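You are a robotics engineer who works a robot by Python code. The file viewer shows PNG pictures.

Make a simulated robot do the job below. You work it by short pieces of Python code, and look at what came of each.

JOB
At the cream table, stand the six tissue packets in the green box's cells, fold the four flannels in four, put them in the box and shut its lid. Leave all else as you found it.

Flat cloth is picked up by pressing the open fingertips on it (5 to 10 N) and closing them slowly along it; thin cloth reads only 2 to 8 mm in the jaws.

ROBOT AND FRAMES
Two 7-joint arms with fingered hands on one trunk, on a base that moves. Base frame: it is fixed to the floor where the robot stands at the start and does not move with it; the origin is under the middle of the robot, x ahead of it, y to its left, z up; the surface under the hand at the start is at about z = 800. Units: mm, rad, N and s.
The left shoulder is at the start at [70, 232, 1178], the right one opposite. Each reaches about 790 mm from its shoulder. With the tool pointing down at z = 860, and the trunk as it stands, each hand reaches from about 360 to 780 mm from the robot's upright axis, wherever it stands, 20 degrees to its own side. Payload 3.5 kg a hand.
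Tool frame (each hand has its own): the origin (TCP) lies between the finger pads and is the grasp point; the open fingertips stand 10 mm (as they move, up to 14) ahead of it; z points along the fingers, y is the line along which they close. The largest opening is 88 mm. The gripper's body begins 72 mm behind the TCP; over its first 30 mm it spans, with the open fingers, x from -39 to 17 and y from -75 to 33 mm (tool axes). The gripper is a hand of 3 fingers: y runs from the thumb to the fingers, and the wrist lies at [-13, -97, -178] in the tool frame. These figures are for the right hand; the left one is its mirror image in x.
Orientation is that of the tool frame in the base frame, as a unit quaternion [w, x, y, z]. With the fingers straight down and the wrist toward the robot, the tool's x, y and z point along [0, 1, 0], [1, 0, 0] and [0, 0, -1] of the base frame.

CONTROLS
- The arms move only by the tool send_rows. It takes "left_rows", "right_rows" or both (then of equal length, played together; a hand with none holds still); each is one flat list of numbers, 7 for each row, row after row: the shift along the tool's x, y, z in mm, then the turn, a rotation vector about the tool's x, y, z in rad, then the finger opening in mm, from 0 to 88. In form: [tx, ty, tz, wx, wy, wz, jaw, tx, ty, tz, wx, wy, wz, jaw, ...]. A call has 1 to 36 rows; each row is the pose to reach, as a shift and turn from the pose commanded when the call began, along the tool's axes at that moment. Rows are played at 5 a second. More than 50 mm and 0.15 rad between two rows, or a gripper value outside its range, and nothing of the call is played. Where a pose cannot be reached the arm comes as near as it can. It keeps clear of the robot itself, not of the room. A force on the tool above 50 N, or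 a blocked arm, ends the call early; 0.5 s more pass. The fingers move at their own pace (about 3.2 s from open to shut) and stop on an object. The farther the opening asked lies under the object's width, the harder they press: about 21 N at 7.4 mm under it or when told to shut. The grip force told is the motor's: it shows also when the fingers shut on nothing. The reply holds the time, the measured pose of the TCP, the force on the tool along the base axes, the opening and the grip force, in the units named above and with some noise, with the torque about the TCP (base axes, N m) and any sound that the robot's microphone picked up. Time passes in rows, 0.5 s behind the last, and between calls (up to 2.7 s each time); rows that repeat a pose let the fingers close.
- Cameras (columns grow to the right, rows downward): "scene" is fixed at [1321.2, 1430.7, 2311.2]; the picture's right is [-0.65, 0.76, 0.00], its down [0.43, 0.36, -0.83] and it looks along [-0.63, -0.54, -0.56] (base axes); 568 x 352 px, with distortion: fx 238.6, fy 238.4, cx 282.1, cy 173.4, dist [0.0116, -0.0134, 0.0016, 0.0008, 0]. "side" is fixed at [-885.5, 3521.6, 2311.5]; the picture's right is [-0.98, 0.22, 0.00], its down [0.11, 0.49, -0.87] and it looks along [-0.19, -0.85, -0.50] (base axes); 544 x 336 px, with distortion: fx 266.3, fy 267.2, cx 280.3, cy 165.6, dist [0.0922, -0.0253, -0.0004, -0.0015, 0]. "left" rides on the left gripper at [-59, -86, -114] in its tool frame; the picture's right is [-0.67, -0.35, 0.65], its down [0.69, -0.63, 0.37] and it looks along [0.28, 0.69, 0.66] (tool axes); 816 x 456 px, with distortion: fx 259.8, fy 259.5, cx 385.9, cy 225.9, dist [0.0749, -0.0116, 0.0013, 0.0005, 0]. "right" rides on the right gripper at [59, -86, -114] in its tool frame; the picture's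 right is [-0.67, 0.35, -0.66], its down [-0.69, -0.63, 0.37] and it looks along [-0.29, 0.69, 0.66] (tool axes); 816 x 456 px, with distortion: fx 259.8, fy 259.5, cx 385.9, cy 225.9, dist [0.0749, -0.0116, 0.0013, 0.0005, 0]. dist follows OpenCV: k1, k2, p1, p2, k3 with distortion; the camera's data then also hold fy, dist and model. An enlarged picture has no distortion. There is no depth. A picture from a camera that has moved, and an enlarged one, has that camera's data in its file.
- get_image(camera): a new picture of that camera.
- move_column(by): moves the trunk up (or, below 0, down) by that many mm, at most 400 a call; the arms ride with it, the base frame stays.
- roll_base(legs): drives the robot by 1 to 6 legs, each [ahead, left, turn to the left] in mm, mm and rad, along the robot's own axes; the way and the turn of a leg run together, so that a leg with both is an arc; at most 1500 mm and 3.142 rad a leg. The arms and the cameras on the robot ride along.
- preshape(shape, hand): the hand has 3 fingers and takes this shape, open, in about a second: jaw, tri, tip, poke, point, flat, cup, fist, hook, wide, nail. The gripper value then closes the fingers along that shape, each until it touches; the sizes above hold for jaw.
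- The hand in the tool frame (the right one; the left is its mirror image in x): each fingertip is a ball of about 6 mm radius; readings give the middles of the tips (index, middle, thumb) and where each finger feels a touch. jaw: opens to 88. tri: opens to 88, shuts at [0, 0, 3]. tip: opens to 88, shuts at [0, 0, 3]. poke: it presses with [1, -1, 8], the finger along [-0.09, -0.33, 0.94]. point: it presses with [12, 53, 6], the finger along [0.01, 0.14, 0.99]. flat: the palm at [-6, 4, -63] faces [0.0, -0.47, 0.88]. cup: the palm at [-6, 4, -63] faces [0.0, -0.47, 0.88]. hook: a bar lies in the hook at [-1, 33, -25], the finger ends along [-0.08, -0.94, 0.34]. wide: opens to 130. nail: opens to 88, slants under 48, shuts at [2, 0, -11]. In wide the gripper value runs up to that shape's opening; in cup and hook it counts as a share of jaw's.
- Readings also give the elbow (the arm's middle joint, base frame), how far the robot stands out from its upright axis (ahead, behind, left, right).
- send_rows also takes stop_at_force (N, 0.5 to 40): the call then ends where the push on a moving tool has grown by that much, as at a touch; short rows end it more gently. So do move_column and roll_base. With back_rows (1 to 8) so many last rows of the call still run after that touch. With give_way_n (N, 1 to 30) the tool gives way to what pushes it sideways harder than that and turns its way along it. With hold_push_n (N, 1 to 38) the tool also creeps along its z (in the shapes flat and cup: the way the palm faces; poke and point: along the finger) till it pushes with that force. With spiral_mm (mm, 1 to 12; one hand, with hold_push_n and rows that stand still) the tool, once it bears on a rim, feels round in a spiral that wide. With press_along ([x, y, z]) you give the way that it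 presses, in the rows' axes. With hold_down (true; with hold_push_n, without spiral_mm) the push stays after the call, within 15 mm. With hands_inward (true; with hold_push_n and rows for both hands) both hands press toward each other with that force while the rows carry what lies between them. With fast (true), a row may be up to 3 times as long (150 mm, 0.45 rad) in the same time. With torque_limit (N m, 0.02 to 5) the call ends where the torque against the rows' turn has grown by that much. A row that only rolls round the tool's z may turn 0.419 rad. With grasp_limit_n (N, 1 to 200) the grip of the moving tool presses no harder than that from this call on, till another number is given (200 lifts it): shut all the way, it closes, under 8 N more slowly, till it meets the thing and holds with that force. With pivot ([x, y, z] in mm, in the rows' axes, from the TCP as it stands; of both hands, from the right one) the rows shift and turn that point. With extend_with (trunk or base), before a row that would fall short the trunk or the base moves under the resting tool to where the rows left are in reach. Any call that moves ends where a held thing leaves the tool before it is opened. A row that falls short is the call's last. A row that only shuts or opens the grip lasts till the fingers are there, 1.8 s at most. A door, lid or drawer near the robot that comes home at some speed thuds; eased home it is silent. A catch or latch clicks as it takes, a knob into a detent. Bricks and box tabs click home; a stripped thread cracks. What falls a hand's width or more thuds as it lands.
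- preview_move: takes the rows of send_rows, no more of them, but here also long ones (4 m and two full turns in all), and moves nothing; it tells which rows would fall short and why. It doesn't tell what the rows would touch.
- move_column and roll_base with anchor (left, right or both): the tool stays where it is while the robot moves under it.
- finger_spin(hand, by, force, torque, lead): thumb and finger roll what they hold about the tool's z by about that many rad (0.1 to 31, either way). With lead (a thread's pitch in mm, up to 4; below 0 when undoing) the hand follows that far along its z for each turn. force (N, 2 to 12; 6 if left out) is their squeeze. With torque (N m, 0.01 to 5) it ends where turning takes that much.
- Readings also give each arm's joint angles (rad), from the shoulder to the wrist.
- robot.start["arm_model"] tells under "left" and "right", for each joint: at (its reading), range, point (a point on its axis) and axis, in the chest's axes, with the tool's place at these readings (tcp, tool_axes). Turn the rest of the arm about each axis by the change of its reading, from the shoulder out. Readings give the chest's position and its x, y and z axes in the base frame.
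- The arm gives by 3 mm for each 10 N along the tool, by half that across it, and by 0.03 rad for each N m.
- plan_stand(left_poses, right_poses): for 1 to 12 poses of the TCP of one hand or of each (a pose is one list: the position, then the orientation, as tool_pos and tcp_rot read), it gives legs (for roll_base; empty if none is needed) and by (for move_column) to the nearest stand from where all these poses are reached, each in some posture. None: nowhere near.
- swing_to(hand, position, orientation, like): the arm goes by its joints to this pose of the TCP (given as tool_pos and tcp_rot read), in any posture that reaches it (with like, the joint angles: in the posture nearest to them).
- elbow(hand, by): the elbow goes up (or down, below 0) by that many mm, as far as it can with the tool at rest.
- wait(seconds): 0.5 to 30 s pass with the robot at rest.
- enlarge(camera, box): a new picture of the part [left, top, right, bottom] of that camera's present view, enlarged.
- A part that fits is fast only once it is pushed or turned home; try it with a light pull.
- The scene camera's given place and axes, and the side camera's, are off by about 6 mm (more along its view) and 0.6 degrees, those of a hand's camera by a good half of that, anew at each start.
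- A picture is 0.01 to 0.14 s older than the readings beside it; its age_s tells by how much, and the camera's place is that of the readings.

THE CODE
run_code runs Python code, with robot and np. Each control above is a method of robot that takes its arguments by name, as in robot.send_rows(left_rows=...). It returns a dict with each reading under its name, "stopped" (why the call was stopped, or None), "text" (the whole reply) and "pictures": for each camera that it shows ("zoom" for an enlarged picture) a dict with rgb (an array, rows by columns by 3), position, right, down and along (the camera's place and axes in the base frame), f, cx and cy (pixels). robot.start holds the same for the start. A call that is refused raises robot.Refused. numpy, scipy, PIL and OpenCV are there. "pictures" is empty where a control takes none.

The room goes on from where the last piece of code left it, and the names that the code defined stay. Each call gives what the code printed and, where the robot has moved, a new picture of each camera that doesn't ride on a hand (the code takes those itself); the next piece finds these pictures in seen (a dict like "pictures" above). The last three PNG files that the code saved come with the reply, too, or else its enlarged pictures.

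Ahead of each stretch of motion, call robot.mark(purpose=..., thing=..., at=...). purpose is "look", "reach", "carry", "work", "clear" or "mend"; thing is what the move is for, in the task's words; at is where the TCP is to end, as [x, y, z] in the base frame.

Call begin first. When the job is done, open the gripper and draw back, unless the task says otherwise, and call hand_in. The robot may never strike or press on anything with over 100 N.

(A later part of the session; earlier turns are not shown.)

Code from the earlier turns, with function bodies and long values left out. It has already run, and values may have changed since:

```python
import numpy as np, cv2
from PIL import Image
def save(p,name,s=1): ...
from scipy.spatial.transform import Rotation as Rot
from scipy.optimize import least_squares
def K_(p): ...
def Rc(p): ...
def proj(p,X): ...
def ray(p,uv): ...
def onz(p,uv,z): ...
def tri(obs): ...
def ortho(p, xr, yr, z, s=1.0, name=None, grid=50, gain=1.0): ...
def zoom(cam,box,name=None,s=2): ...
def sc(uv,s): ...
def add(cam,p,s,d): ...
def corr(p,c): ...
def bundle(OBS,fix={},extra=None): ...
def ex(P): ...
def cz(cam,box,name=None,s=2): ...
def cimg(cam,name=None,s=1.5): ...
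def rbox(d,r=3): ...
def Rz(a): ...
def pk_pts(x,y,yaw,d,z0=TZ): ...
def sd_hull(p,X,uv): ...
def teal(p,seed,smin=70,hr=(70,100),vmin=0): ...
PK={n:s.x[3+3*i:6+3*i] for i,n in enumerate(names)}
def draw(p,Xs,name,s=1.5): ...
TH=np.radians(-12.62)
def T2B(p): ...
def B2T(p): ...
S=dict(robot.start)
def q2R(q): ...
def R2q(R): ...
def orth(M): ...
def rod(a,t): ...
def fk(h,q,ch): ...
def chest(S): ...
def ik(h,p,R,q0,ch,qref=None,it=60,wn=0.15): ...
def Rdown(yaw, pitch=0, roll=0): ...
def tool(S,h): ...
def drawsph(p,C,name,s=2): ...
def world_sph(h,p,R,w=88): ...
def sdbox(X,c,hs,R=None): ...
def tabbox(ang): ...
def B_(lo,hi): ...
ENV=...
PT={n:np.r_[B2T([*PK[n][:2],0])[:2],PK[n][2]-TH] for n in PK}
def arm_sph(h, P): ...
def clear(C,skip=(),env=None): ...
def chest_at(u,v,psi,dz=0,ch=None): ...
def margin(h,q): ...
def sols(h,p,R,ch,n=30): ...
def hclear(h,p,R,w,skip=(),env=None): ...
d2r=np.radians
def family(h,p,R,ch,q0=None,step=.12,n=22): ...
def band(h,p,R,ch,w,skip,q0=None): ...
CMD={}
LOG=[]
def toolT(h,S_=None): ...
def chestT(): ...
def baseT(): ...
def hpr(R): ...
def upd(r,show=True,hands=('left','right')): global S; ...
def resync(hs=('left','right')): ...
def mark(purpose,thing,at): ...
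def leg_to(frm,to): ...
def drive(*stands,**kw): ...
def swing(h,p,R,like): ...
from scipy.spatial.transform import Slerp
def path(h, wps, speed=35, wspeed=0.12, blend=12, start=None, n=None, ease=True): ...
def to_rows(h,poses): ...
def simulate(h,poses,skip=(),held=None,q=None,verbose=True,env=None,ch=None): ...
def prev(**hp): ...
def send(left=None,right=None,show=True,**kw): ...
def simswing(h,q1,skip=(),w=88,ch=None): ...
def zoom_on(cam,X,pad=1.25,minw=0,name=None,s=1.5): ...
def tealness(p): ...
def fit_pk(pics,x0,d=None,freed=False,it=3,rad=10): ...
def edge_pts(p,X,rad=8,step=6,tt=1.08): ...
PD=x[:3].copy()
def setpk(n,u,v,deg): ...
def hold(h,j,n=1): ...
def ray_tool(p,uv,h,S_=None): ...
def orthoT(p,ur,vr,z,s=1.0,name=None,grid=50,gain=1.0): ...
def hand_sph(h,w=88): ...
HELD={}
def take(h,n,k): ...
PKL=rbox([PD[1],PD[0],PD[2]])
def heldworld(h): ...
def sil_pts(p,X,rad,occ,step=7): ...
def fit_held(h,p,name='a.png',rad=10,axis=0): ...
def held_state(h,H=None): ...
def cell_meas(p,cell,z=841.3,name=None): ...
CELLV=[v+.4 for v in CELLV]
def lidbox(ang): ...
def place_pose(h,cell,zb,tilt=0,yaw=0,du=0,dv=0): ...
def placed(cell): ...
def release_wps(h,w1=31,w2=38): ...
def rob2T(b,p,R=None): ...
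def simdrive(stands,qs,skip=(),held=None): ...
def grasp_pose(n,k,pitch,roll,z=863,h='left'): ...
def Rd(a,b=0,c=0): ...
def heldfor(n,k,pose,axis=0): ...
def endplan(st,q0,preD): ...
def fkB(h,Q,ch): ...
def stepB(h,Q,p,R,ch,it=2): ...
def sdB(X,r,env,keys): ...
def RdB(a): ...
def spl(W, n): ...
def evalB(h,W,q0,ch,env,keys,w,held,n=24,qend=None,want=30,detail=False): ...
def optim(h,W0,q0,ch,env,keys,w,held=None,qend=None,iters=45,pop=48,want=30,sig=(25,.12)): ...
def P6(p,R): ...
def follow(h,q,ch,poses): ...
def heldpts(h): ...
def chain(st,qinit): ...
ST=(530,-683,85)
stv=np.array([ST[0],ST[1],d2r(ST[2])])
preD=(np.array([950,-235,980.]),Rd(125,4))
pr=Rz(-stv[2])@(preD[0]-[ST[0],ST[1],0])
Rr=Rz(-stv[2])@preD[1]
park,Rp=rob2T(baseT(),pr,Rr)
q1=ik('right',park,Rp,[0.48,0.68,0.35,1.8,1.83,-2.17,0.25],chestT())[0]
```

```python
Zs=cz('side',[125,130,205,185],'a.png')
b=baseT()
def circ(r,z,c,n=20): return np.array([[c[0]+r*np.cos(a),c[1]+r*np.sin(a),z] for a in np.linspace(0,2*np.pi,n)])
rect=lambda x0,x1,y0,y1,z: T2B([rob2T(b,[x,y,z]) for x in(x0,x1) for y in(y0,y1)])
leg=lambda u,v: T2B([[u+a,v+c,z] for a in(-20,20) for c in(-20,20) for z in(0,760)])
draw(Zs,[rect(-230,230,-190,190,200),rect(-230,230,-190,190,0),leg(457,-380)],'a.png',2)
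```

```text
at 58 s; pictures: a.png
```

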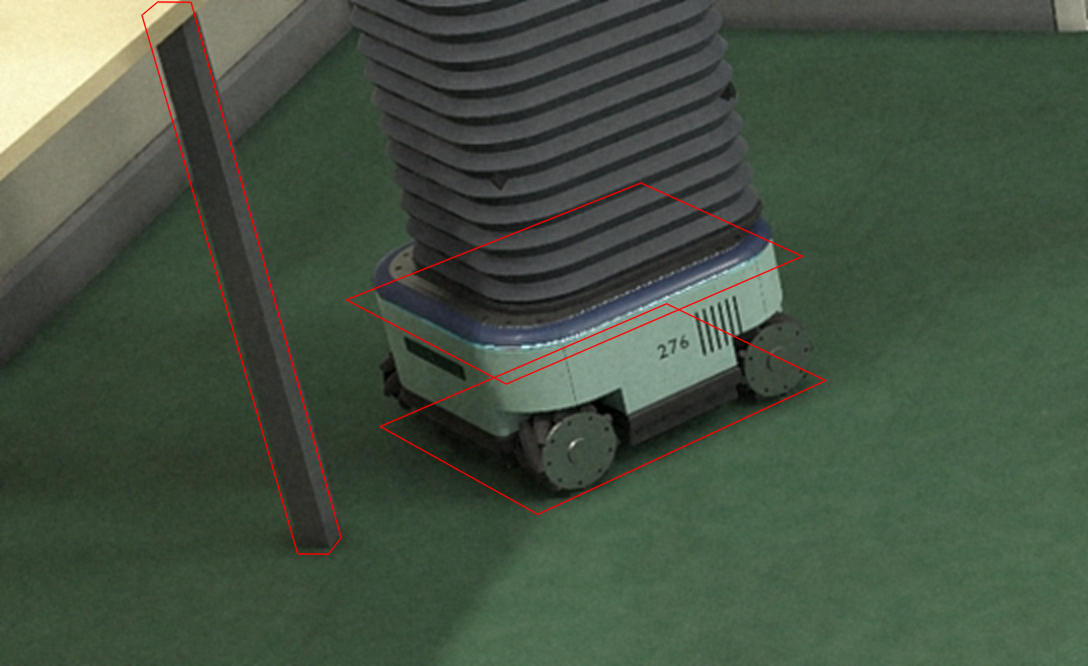

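```python
drive((528,-686,85))
R3=cimg('right'); draw(R3,[pk_pts(*PK[n],PD) for n in 'DEF'],'a.png')
L3=cimg('left','b.png')
```

```text
t 60.4 stopped: None | base [ 529.268 -688.292    1.511] chest z 1155.2
  left [ 320.4 -176.8  999.8] [71.9  9.8  0.2] w 42.7 gf 0.1 F [0.5 1.  0. ] q [ 0.65  1.09 -0.27  2.2   1.36 -1.61  1.13] el [  59. -457. 1047.]
  right [ 939.7 -224.6  979.1] [126.6   3.9   0.3] w 59.6 gf 0.0 F [-1.1  0.7  2.8] q [ 0.49  0.82  0.34  1.79  1.93 -2.07  0.24] el [ 996. -534.  977.]
at 60 s; pictures: scene, side, a.png, b.png
```

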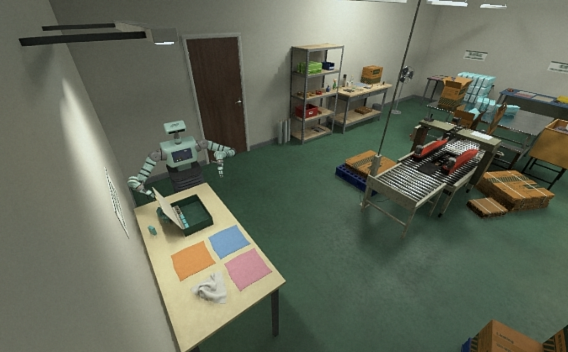

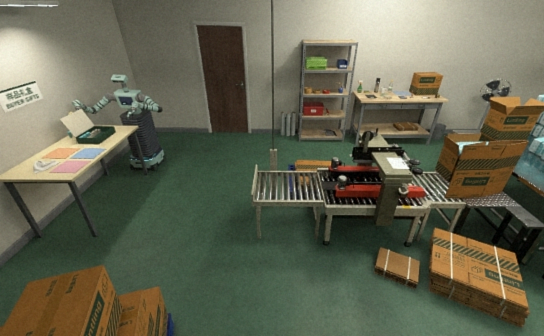

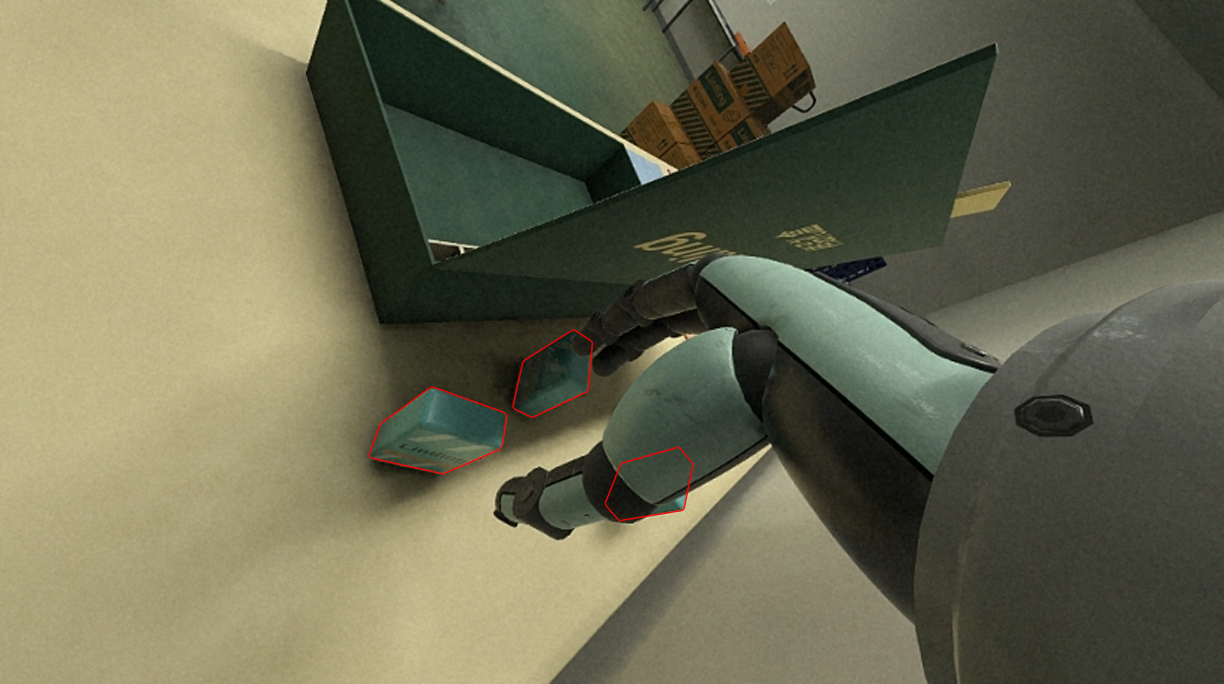

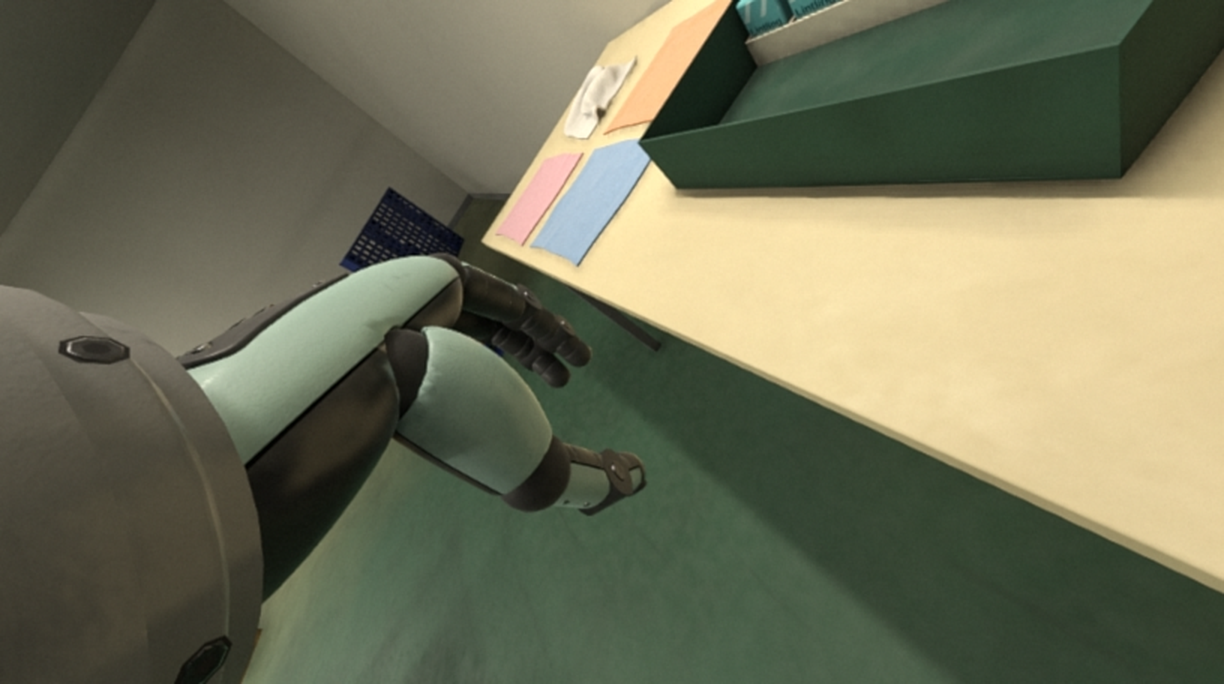

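```python
def occ_of(h):
    return world_sph(h,*tool(S,h),w=S[h+'_grip_width'])[:18]+[0,0,0,3]
def refit(h,n,rad=16,name=None,extra=[]):
    p=zoom_on(h,pk_pts(*PK[n],PD),pad=1.3,minw=100); x=PK[n].copy(); occ=occ_of(h)
    p2=dict(p); g=min(3,110/np.median(p['rgb'])); p2['rgb']=np.clip(p['rgb']*max(1,g),0,255).astype(np.uint8)
    for k in range(4):
        E=sil_pts(p2,pk_pts(*x,PD),rad/(1+k*.6),occ); mm=np.linalg.norm(np.r_[x[:2],840]-p['position'])/p['f']
        s=least_squares(lambda v:np.r_[sd_hull(p,pk_pts(*v,PD),E)*mm/.25,(v-PK[n])/[3,3,.08]],x,loss='cauchy',x_scale=[1,1,.03]); x=s.x
    t=B2T([*x[:2],0]); print(n,'refit',t[:2].round(1),np.degrees(x[2]-TH).round(1),'was',PT[n][:2].round(1),np.degrees(PT[n][2]).round(1),'n',len(E),'med',(np.median(np.abs(s.fun))*.25).round(2))
    if name: draw(p2,[pk_pts(*x,PD)],name,1.2)
    return t[0],t[1],np.degrees(x[2]-TH)
fD=refit('right','D',name='a.png'); fE=refit('right','E',name='b.png')
```

```text
D refit [894.4 -84.7] -36.4 was [893.4 -82.7] -35.9 n 100 med 0.15
E refit [ 918.  -200.5] 59.3 was [ 917.2 -200.8] 59.0 n 176 med 0.11
at 60 s; pictures: a.png, b.png
```

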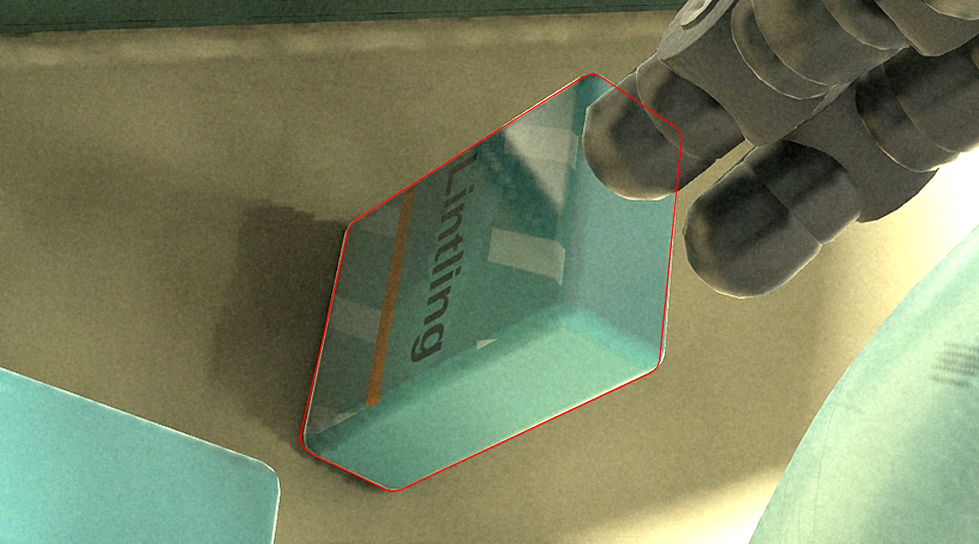

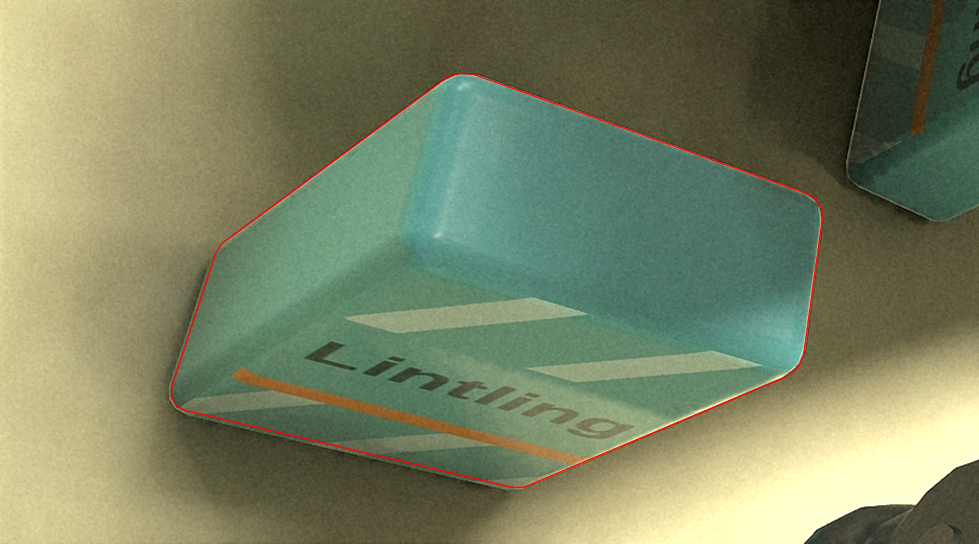

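```python
setpk('D',*fD); setpk('E',*fE)
def W2wps(W,j0,j1=None,speed=35,jt=(0,1)):
    W=np.array(W,float); W[:,3:]=d2r(W[:,3:]); A=spl(W,30)[1:]; R=RdB(A[:,3:]); j1=j0 if j1 is None else j1
    t=np.clip((np.linspace(0,1,31)[1:]-jt[0])/(jt[1]-jt[0]),0,1)
    return [(a[:3],r,j0+(j1-j0)*tt,speed) for a,r,tt in zip(A,R,t)]
def Kk(*x): return [k for k in ['wall','lid','br','bb','p3','D','E','F','p4','p5'] if k in ENV and k not in x]
def qn(h): return np.array(S[h+'_joint angles'])
up=np.array([0,0,1.])
gD=grasp_pose('D',180,6,0,h='right')
W,q=optim('right',[P6(*CMD['right'][:2]),P6(gD[0]+[35,-60,70],gD[1]),P6(gD[0]+[7,-5,31],gD[1])],qn('right'),chestT(),ENV,Kk(),68,iters=25)
print(W.round())
ps=path('right',W2wps(W,60,68,28))
simulate('right',ps); prev(right=ps)
send(right=ps)
fD=refit('right','D',rad=14,name='a.png'); print(S['right_fingertips'])
```

```text
cost 1.6 hand 13 (mid 30) arm 47 held None margin [1.67 0.96 2.24 0.77 0.96 0.79 2.51] err 0.0 el [ 913. -416. 1002.] maxel 993
[[ 940. -225.  979.  127.    4.    0.]
 [ 964. -149.  964.  130.    2.   -5.]
 [ 900.  -91.  897.  144.    6.    0.]]
sim right: n=8 hand (13.3, 'D', 0, 7) arm (47.2, 'wall', 10, 2) held (1000000000.0,) ikerr 0.0 margin 0.79 q [ 0.91  0.56  0.24  0.99  1.62 -1.92 -0.49] el [ 912. -415. 1002.]
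preview: every row is in reach 
t 62.5 stopped: None | base [ 529.268 -688.292    1.511] chest z 1155.2
   right joints allow a turn about the tool's z of : [3.142, -0.524]
  right [899.4 -91.5 897.1] [143.5   5.8  -0.1] w 67.8 gf 0.0 F [-0.3 -3.   2.1] q [ 0.9   0.57  0.21  1.01  1.64 -1.91 -0.47] el [ 916. -420. 1001.]
   off target [-1.1 -0.4  0.3] [-0.    -0.003 -0.002]
D refit [893.8 -84. ] -35.4 was [894.4 -84.7] -36.4 n 112 med 0.2
[[4.6, 38.8, 4.4], [-8.6, 40.5, 3.1], [0.0, -40.3, 2.9]]
at 63 s; pictures: scene, side, a.png
```

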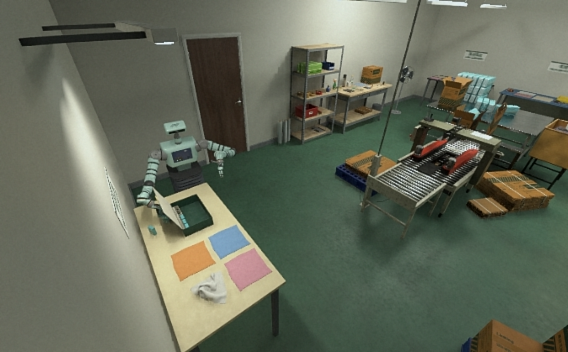

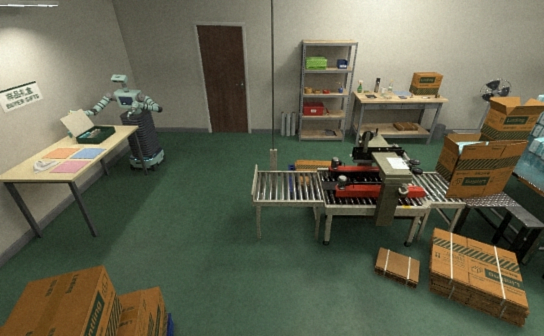

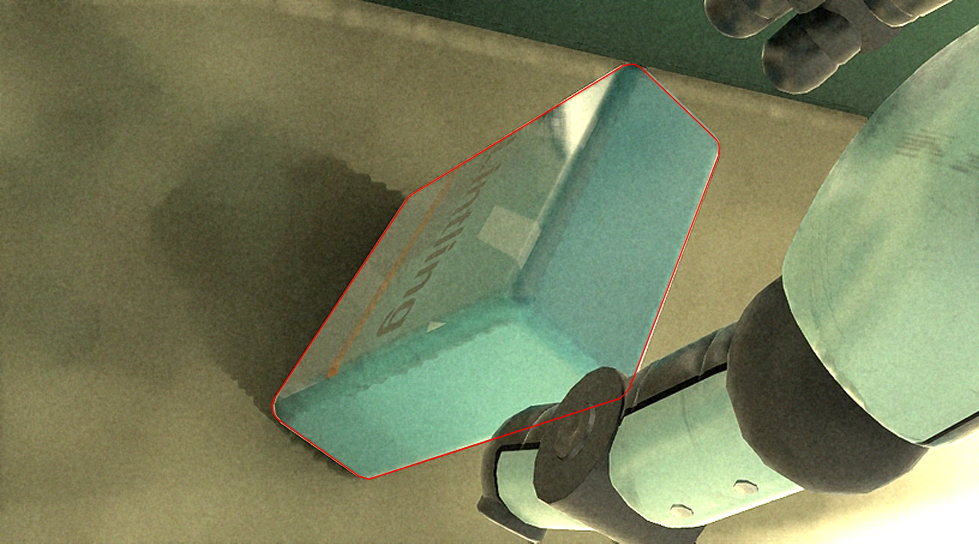

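```python
setpk('D',894.0,-84.2,-35.9)
gD=grasp_pose('D',180,6,0,z=862,h='right')
ps=path('right',[(gD[0]+[1,-1,22],gD[1],68,10),(gD[0],gD[1],67,10)],blend=8)
simulate('right',ps,'D'); send(right=ps+[(gD[0],gD[1],0)]*2,grasp_limit_n=6)
print(S['right_fingertips'])
fD2=refit('right','D',rad=14,name='a.png')
```

```text
sim right: n=5 hand (13.7, 'lid', 5, 1) arm (47.9, 'lid', 9, 1) held (1000000000.0,) ikerr 0.0 margin 0.86 q [ 0.91  0.54  0.21  0.89  1.57 -1.81 -0.61] el [ 905. -414.  999.]
t 65.7 stopped: None | base [ 529.268 -688.292    1.511] chest z 1155.2
   left_mean force : [0.48, 1.14, 0.12]
   right_mean force : [-0.29, 0.4, 0.93]
   right_touch : [[4.6, 24.4, 3.2], [-9.5, 24.8, 3.4], [0.1, -25.8, 3.2]]
   right joints allow a turn about the tool's z of : [2.967, -0.349]
  right [892.3 -85.7 865.3] [143.9   5.8   0. ] w 46.6 gf 6.1 F [-0.4  0.3  0.9] q [ 0.9   0.54  0.2   0.93  1.58 -1.82 -0.58] el [ 907. -418.  996.]
   off target [-0.9 -0.2  0.5] [-0.003 -0.003 -0.004]
[[4.6, 29.3, 3.2], [-8.4, 28.4, 3.7], [0.9, -30.9, 2.3]]
D refit [892.5 -83.3] -39.1 was [894.  -84.2] -35.9 n 68 med 0.16
at 66 s; pictures: scene, side, a.png
```

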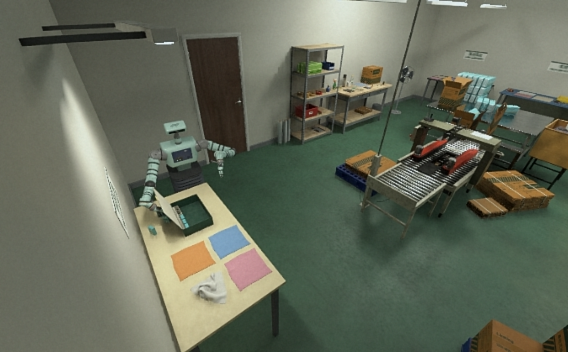

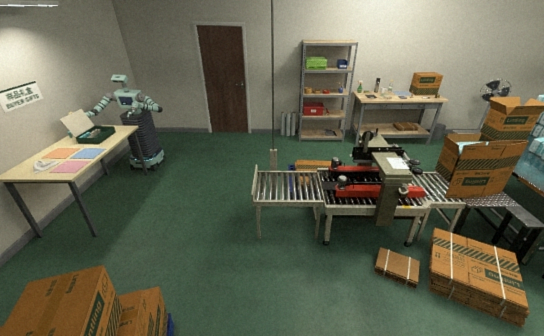

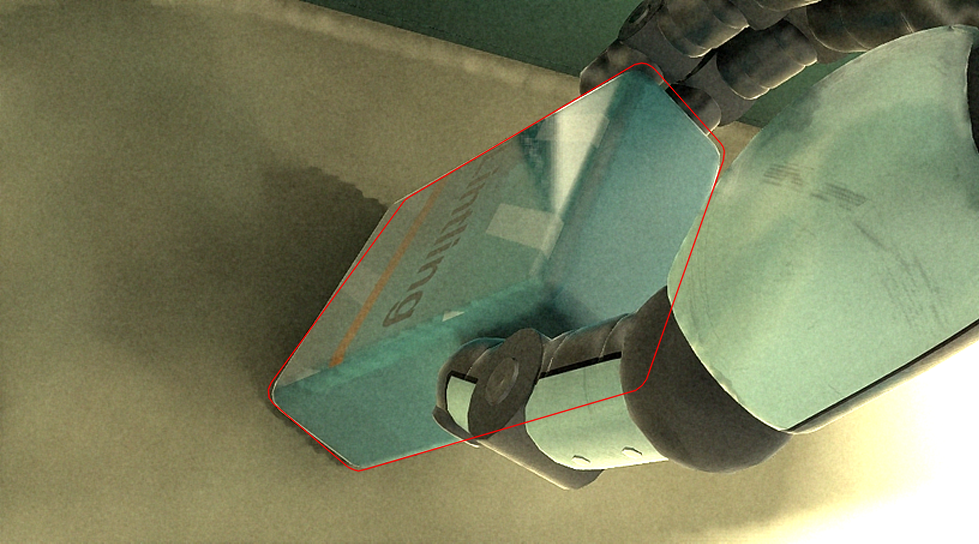

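```python
setpk('D',893.2,-83.8,-37)
HELD['right']=heldfor('D',180,toolT('right'),1); ENV.pop('D')
CELLU=780.5
ph=place_pose('right',5,858); p0,R0,_=CMD['right']
q=follow('right',qn('right'),chestT(),[(p0+up*12,R0)])
W,q=optim('right',[P6(p0+up*12,R0),[945,-125,965,140,6,0],[930,-260,975,118,0,0],[800,-260,975,95,0,0],[779,-125,972,90,6,0],P6(*ph)],q,chestT(),ENV,Kk(),52,heldpts('right'),iters=70)
print(W.round())
ps=path('right',[(p0+up*12,R0,0,15)]+W2wps(W,0,0,28))
def dense(h,ps,w,k=4):
    out=[]; a=CMD[h]
    for b in ps:
        sl=Slerp([0,1],Rot.from_matrix([a[1],b[1]]))
        out+=[(a[0]+(b[0]-a[0])*t,sl(t).as_matrix(),w if w is not None else b[2]) for t in np.linspace(0,1,k+1)[1:]]; a=b
    return out
dp=dense('right',ps,50); simulate('right',dp[10:-6],('table',),heldpts('right'),q=follow('right',qn('right'),chestT(),[d[:2] for d in dp[:10]])); prev(right=ps); print(len(ps))
```

```text
cost 10.9 hand 19 (mid 30) arm 45 held 18 margin [1.43 0.82 2.19 0.3  1.04 0.89 2.12] err 0.0 el [ 876. -450.  942.] maxel 989
[[ 893.  -86.  877.  144.    6.    0.]
 [ 943. -156.  955.  132.    8.   -5.]
 [ 911. -265.  962.  127.    6.   -4.]
 [ 828. -257.  977.  120.   10.    1.]
 [ 776. -167.  972.  106.   11.    4.]
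 [ 778. -103.  921.   91.    6.    0.]]
sim right: n=68 hand (28.0, 'lid', 10, 35) arm (49.8, 'lid', 10, 67) held (15.6, 'E', 1, 14) ikerr 0.0 margin 0.3 q [ 0.69  0.45 -0.1   1.83  1.01 -1.82  0.84] el [ 888. -460.  939.]
preview: every row is in reach 
21
at 66 s; pictures: scene, side
```

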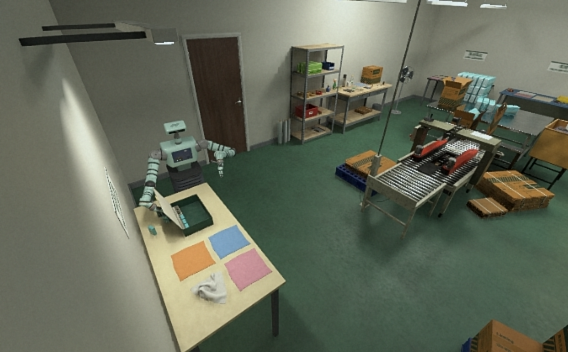

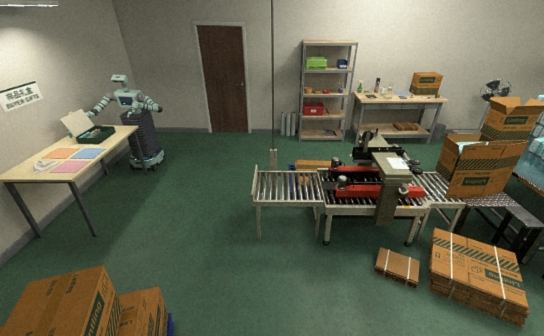

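```python
ps=path('right',[(p0+up*14,R0,0,12)]+W2wps(W,0,0,25)[1:])
mark('carry','tissue packet',ph[0])
send(right=ps)
def bright(p):
    p2=dict(p); g=min(2.5,100/np.median(p['rgb'])); p2['rgb']=np.clip(p['rgb']*max(1,g),0,255).astype(np.uint8); return p2
ZB=bright(zoom_on('right',heldworld('right'),pad=1.9)); new=fit_held('right',ZB,rad=14,axis=1); held_state('right',new); cell_meas(ZB,5); cell_meas(ZB,4); print(S['right_fingertips'])
```

```text
t 70.8 stopped: None | base [ 529.268 -688.292    1.511] chest z 1154.9
   right_touch : [[5.7, 24.3, 2.4], [-9.2, 25.7, 1.4], [0.0, -25.8, 3.4]]
   right joints allow a turn about the tool's z of : [2.269, -2.269]
  right [ 776.9 -103.1  921.2] [90.9  5.9 -0.1] w 45.6 gf 5.6 F [-1.   1.6  1.7] q [ 0.73  0.41 -0.13  1.74  0.89 -1.81  0.88] el [ 875. -451.  940.]
   off target [-1.5 -0.3  0.2] [ 0.002 -0.001 -0.   ]
held change mm [-3.9  5.7  5.2] deg [4.2 1.5 0.6] n 53 med 0.08
packet bottom [ 781.2 -100.9  853.7] tilt deg [-4.1  1.4 -0.5]
cell 5 u edges [(816.4, 1), (773.7, -1), (766.4, 1), (763.6, -1)] v edges [(-59.2, 1), (-131.9, 1), (-135.9, -1)]
cell 4 u edges [(786.7, 1), (783.4, -1), (767.1, 1), (764.2, -1)] v edges [(-8.2, 1), (-12.2, -1), (-59.2, 1)]
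[[4.6, 29.3, 3.2], [-8.4, 28.4, 3.7], [-1.2, -30.5, 1.6]]
at 71 s; pictures: scene, side, a.png
```

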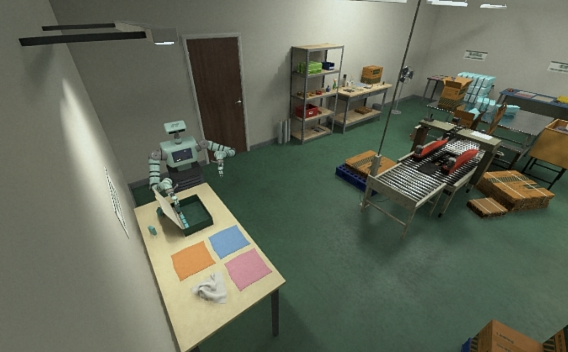

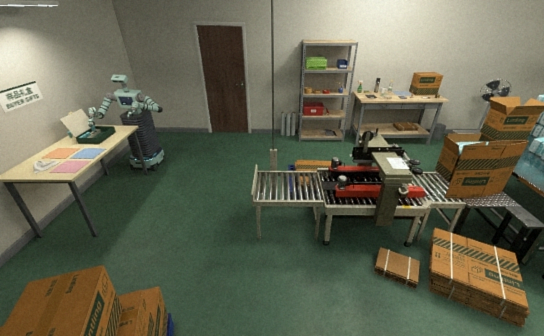

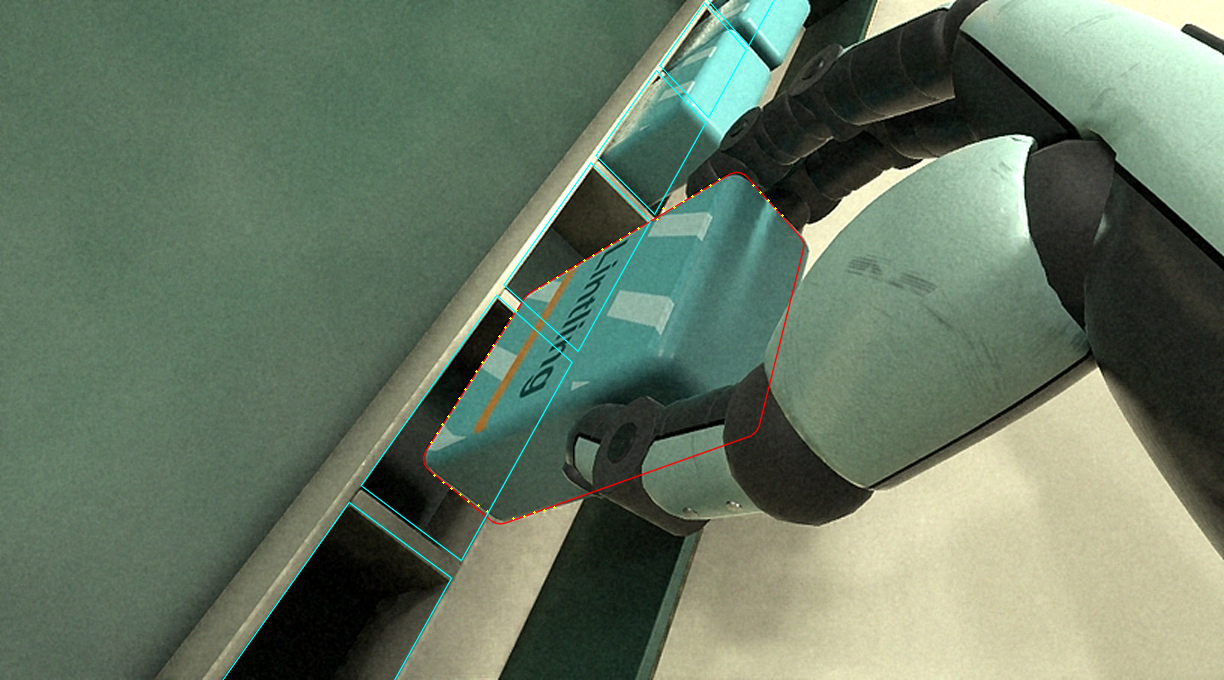

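```python
def fit_held(h,p,name='a.png',rad=10,axis=0,others=()):
    pt,Rt=tool(S,h); c0,R0=HELD[h]; tips=np.array(S[h+'_fingertips']); a=-tips[2,1]
    occ=np.array([[0,-a,2,10],[0,-a-12,-19,13],[0,-a-14,-32,15],[0,-32,-45,21],[0,-30,-60,24],[0,-28,-72,24]],float); occ[:,:3]=occ[:,:3]@Rt.T+pt
    def W(v): return ((PKL@(Rot.from_rotvec(v[3:]).as_matrix()@R0).T)+Rot.from_rotvec(v[3:]).apply(c0)+v[:3])@Rt.T+pt
    v=np.zeros(6); rho=lambda r:np.sign(r)*np.sqrt(np.log1p(r*r))
    for k in range(4):
        E=sil_pts(p,W(v),rad/(1+k*.5),occ); mm=150/p['f']
        def res(v):
            Rr=Rot.from_rotvec(v[3:]); c=Rr.apply(c0)+v[:3]; n=(Rr.as_matrix()@R0)[:,axis]
            mid=((tips[0]+tips[1])/2+tips[2])/2
            return np.r_[rho(sd_hull(p,W(v),E)*mm/.4)*.5,v[:3]/1.,v[3:]/.08,((mid-c)@n)/.5]
        s=least_squares(res,v,x_scale=[1,1,1,.02,.02,.02]); v=s.x
    Rr=Rot.from_rotvec(v[3:]); new=(Rr.apply(c0)+v[:3],Rr.as_matrix()@R0)
    print('held change mm',v[:3].round(1),'deg',np.degrees(v[3:]).round(1),'n',len(E),'med',np.median(np.abs(sd_hull(p,W(v),E)*mm)).round(2))
    im=cv2.resize(p['rgb'],None,fx=1.5,fy=1.5,interpolation=cv2.INTER_CUBIC)
    cv2.polylines(im,[cv2.convexHull((((proj(p,W(v))+.5)*1.5-.5)*16).astype(np.int32))],True,(255,0,0),1,cv2.LINE_AA,4)
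    for e in E: cv2.circle(im,tuple(((e+.5)*1.5).astype(int)),1,(255,255,0),-1)
    for cv_ in CELLV:
        q=T2B([[CELLU+a*14.4,cv_+b*29,841.3] for a,b in((1,1),(1,-1),(-1,-1),(-1,1))]); uv=(proj(p,q)+.5)*1.5-.5
        if np.abs(uv).max()<4000: cv2.polylines(im,[(uv*16).astype(np.int32)],True,(0,255,255),1,cv2.LINE_AA,4)
    Image.fromarray(im).save(name); return new
new2=fit_held('right',ZB,rad=18,axis=1); held_state('right',new2)
def hw(H):
    p,R=tool(S,'right'); return (PKL@H[1].T+H[0])@R.T+p
p_=zoom_on('scene',hw(new2),minw=50); draw(p_,[hw(new2)],'b.png',2)
p_=zoom_on('side',hw(new2),minw=50); draw(p_,[hw(new2)],'c.png',2)
```

```text
held change mm [-0.5 -1.   0.8] deg [-2.1 -1.   1.2] n 55 med 0.21
packet bottom [ 780.6 -101.   857.4] tilt deg [ 2.3 -0.9 -1.3]
at 71 s; pictures: a.png, b.png, c.png
```

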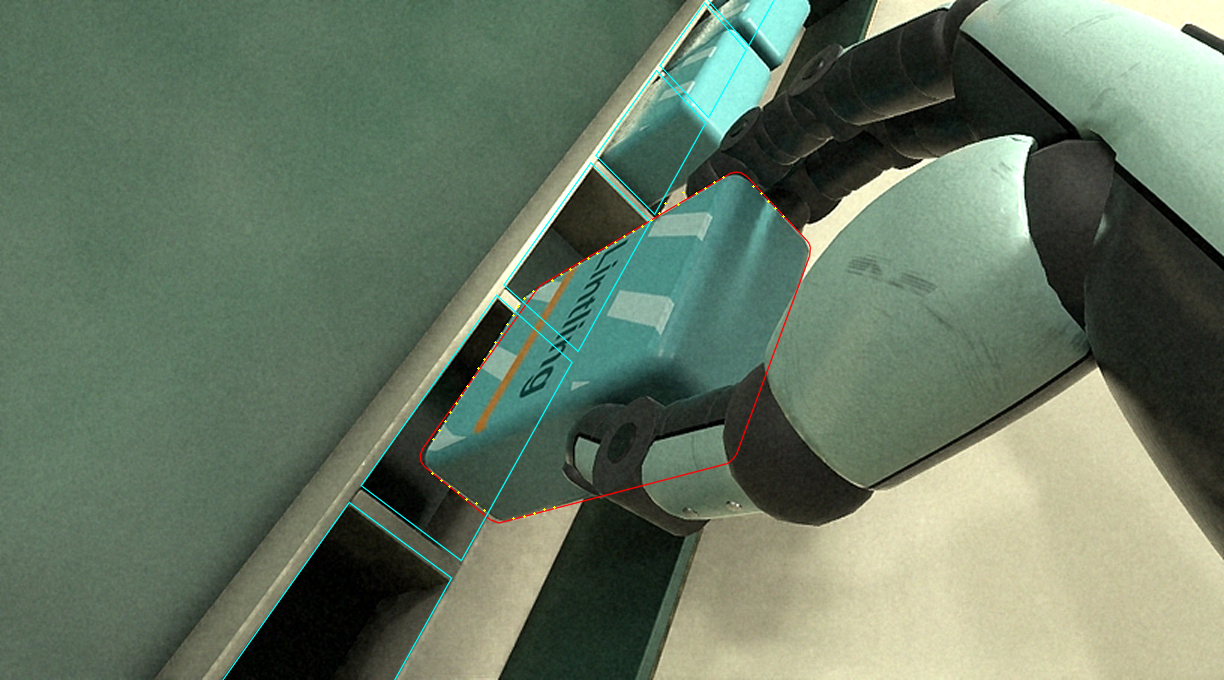

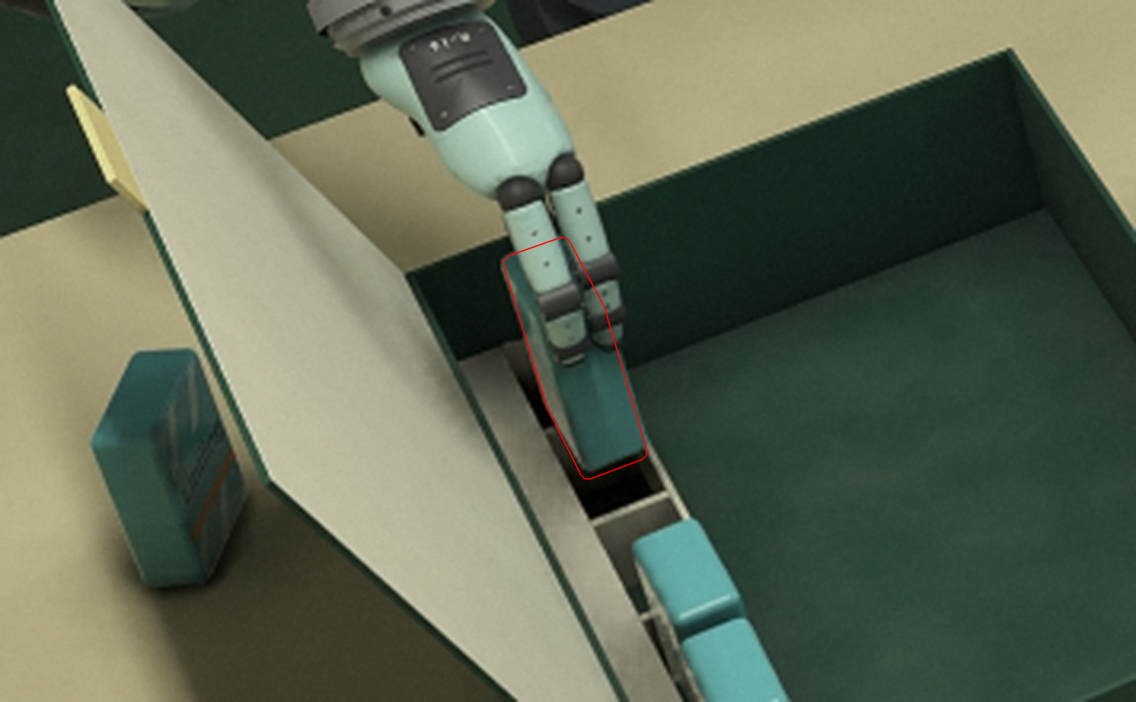

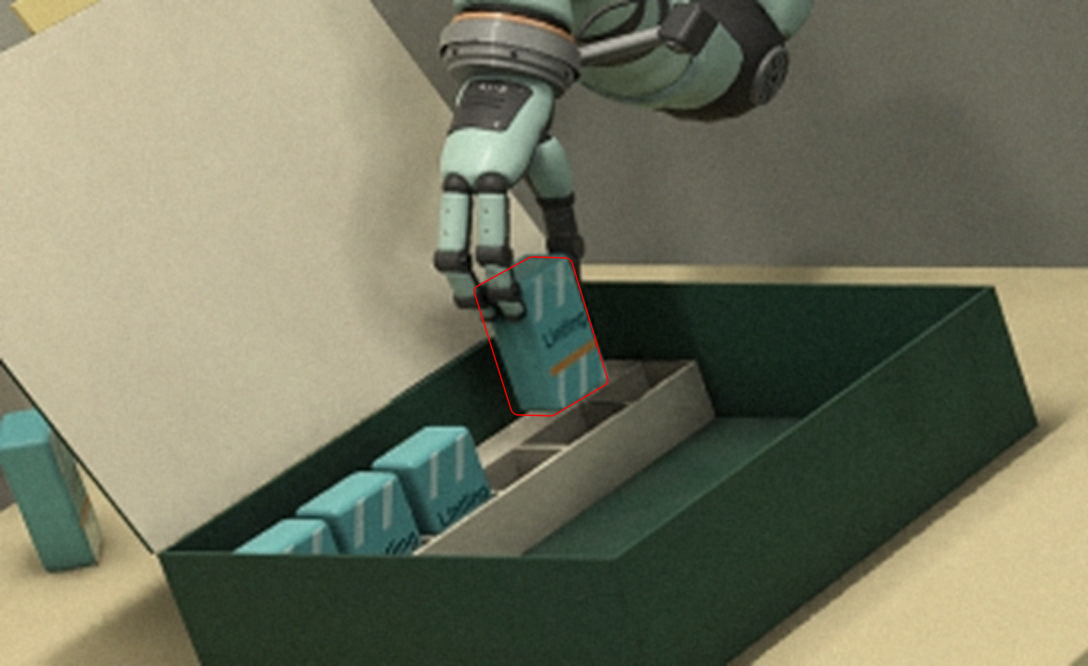

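```python
HELD['right']=new2
a=place_pose('right',5,848,du=.7,dv=-.3); c=place_pose('right',5,806,du=.7,dv=-.3)
ps=path('right',[(*a,0,5),(*c,0,6)],blend=6)
simulate('right',[(p,R,50) for p,R,_ in ps])
r=send(right=ps,stop_at_force=5)
ZB=bright(zoom_on('right',heldworld('right'),pad=1.9)); draw(ZB,[heldworld('right')],'a.png'); print(S['right_fingertips'])
```

```text
sim right: n=10 hand (12.4, 'lid', 18, 9) arm (25.3, 'lid', 10, 9) held (1000000000.0,) ikerr 0.0 margin 0.81 q [ 0.68  0.41 -0.16  1.63  0.84 -1.64  0.78] el [ 875. -463.  930.]
t 73.7 stopped: None | base [ 529.268 -688.292    1.511] chest z 1154.9
   right_touch : [[4.5, 23.7, 2.9], [-9.4, 24.2, 2.8], [0.4, -25.6, 3.1]]
   right joints allow a turn about the tool's z of : [2.269, -1.92]
  right [ 777.4 -103.1  870.3] [91.9  4.   0.8] w 46.1 gf 6.5 F [-0.8 -0.2  1.7] q [ 0.67  0.41 -0.17  1.65  0.84 -1.66  0.8 ] el [ 876. -466.  928.]
   off target [-1.2 -1.   0.4] [ 0.006 -0.001 -0.003]
[[4.5, 27.3, 3.1], [-8.4, 28.4, 3.7], [0.2, -29.0, 3.7]]
at 74 s; pictures: scene, side, a.png
```

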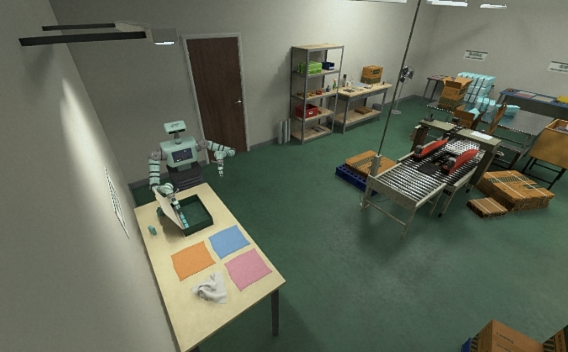

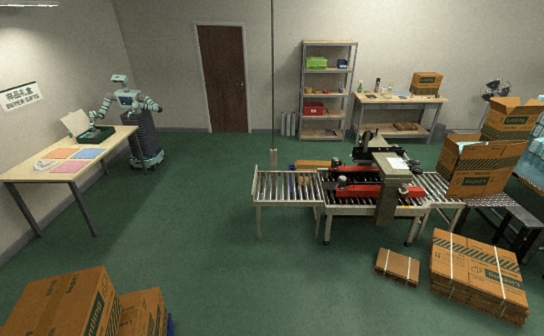

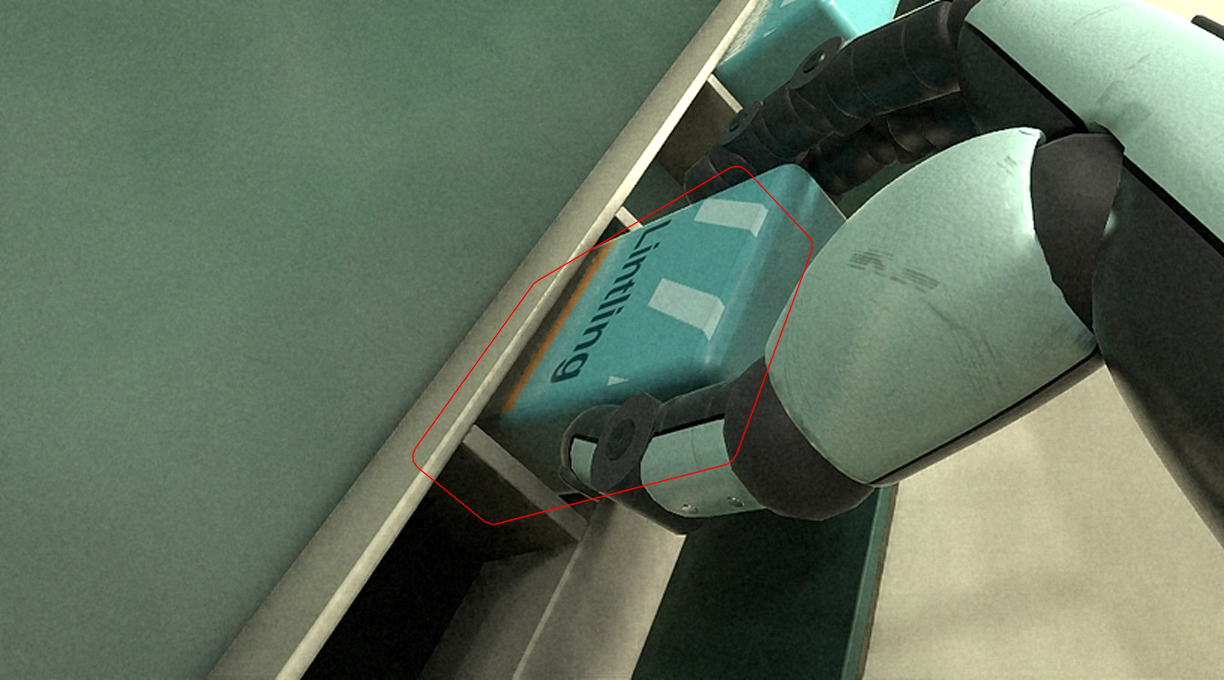

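```python
Hs=(HELD['right'][0]+[0,0,-13],HELD['right'][1])
p_=zoom_on('scene',hw(Hs),minw=50); draw(p_,[hw(Hs)],'b.png',2)
p_=zoom_on('side',hw(Hs),minw=50); draw(p_,[hw(Hs)],'c.png',2)
draw(ZB,[hw(Hs)],'a.png'); held_state('right',Hs); print(LOG[-1][:900])
```

```text
packet bottom [ 780.3 -104.1  819.4] tilt deg [ 0.3 -0.1 -0.2]
time: 73.7
left_tool_pos: [272.1, -242.8, 999.9]
left_tcp_rot: [0.022, 0.264, 0.961, 0.083]
left_wrist_force: [0.3, 1.0, -0.8]
left_ft_torque: [-0.15, -0.21, 0.04]
left_grip_width: 42.7
left_finger_force: 0.0
left_shape: jaw
left_fingertips: [[-5.4, 27.7, 2.9], [8.7, 28.4, 4.6], [1.3, -28.3, 2.3]]
left_joint angles: [0.646, 1.096, -0.265, 2.208, 1.361, -1.607, 1.129]
left_elbow: [-43.0, -459.0, 1047.0]
right_tool_pos: [736.1, -270.5, 870.3]
right_tcp_rot: [-0.004, 0.093, 0.995, 0.035]
right_wrist_force: [-0.8, 0.0, 1.7]
right_ft_torque: [-0.03, -0.13, -0.12]
right_grip_width: 46.1
right_finger_force: 6.5
right_shape: jaw
right_fingertips: [[4.5, 27.3, 3.1], [-8.4, 28.4, 3.7], [0.2, -29.0, 3.7]]
right_touch: [[4.5, 23.7, 2.9], [-9.4, 24.2, 2.8], [0.4, -25.6, 3.1]]
right_joint angles: [0.67, 0.408, -0.166, 1.653, 0.836, -1.655, 0.796]
right_elbow: [753.0, -646.0, 928.0]
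right joints allow
at 74 s; pictures: b.png, c.png, a.png
```

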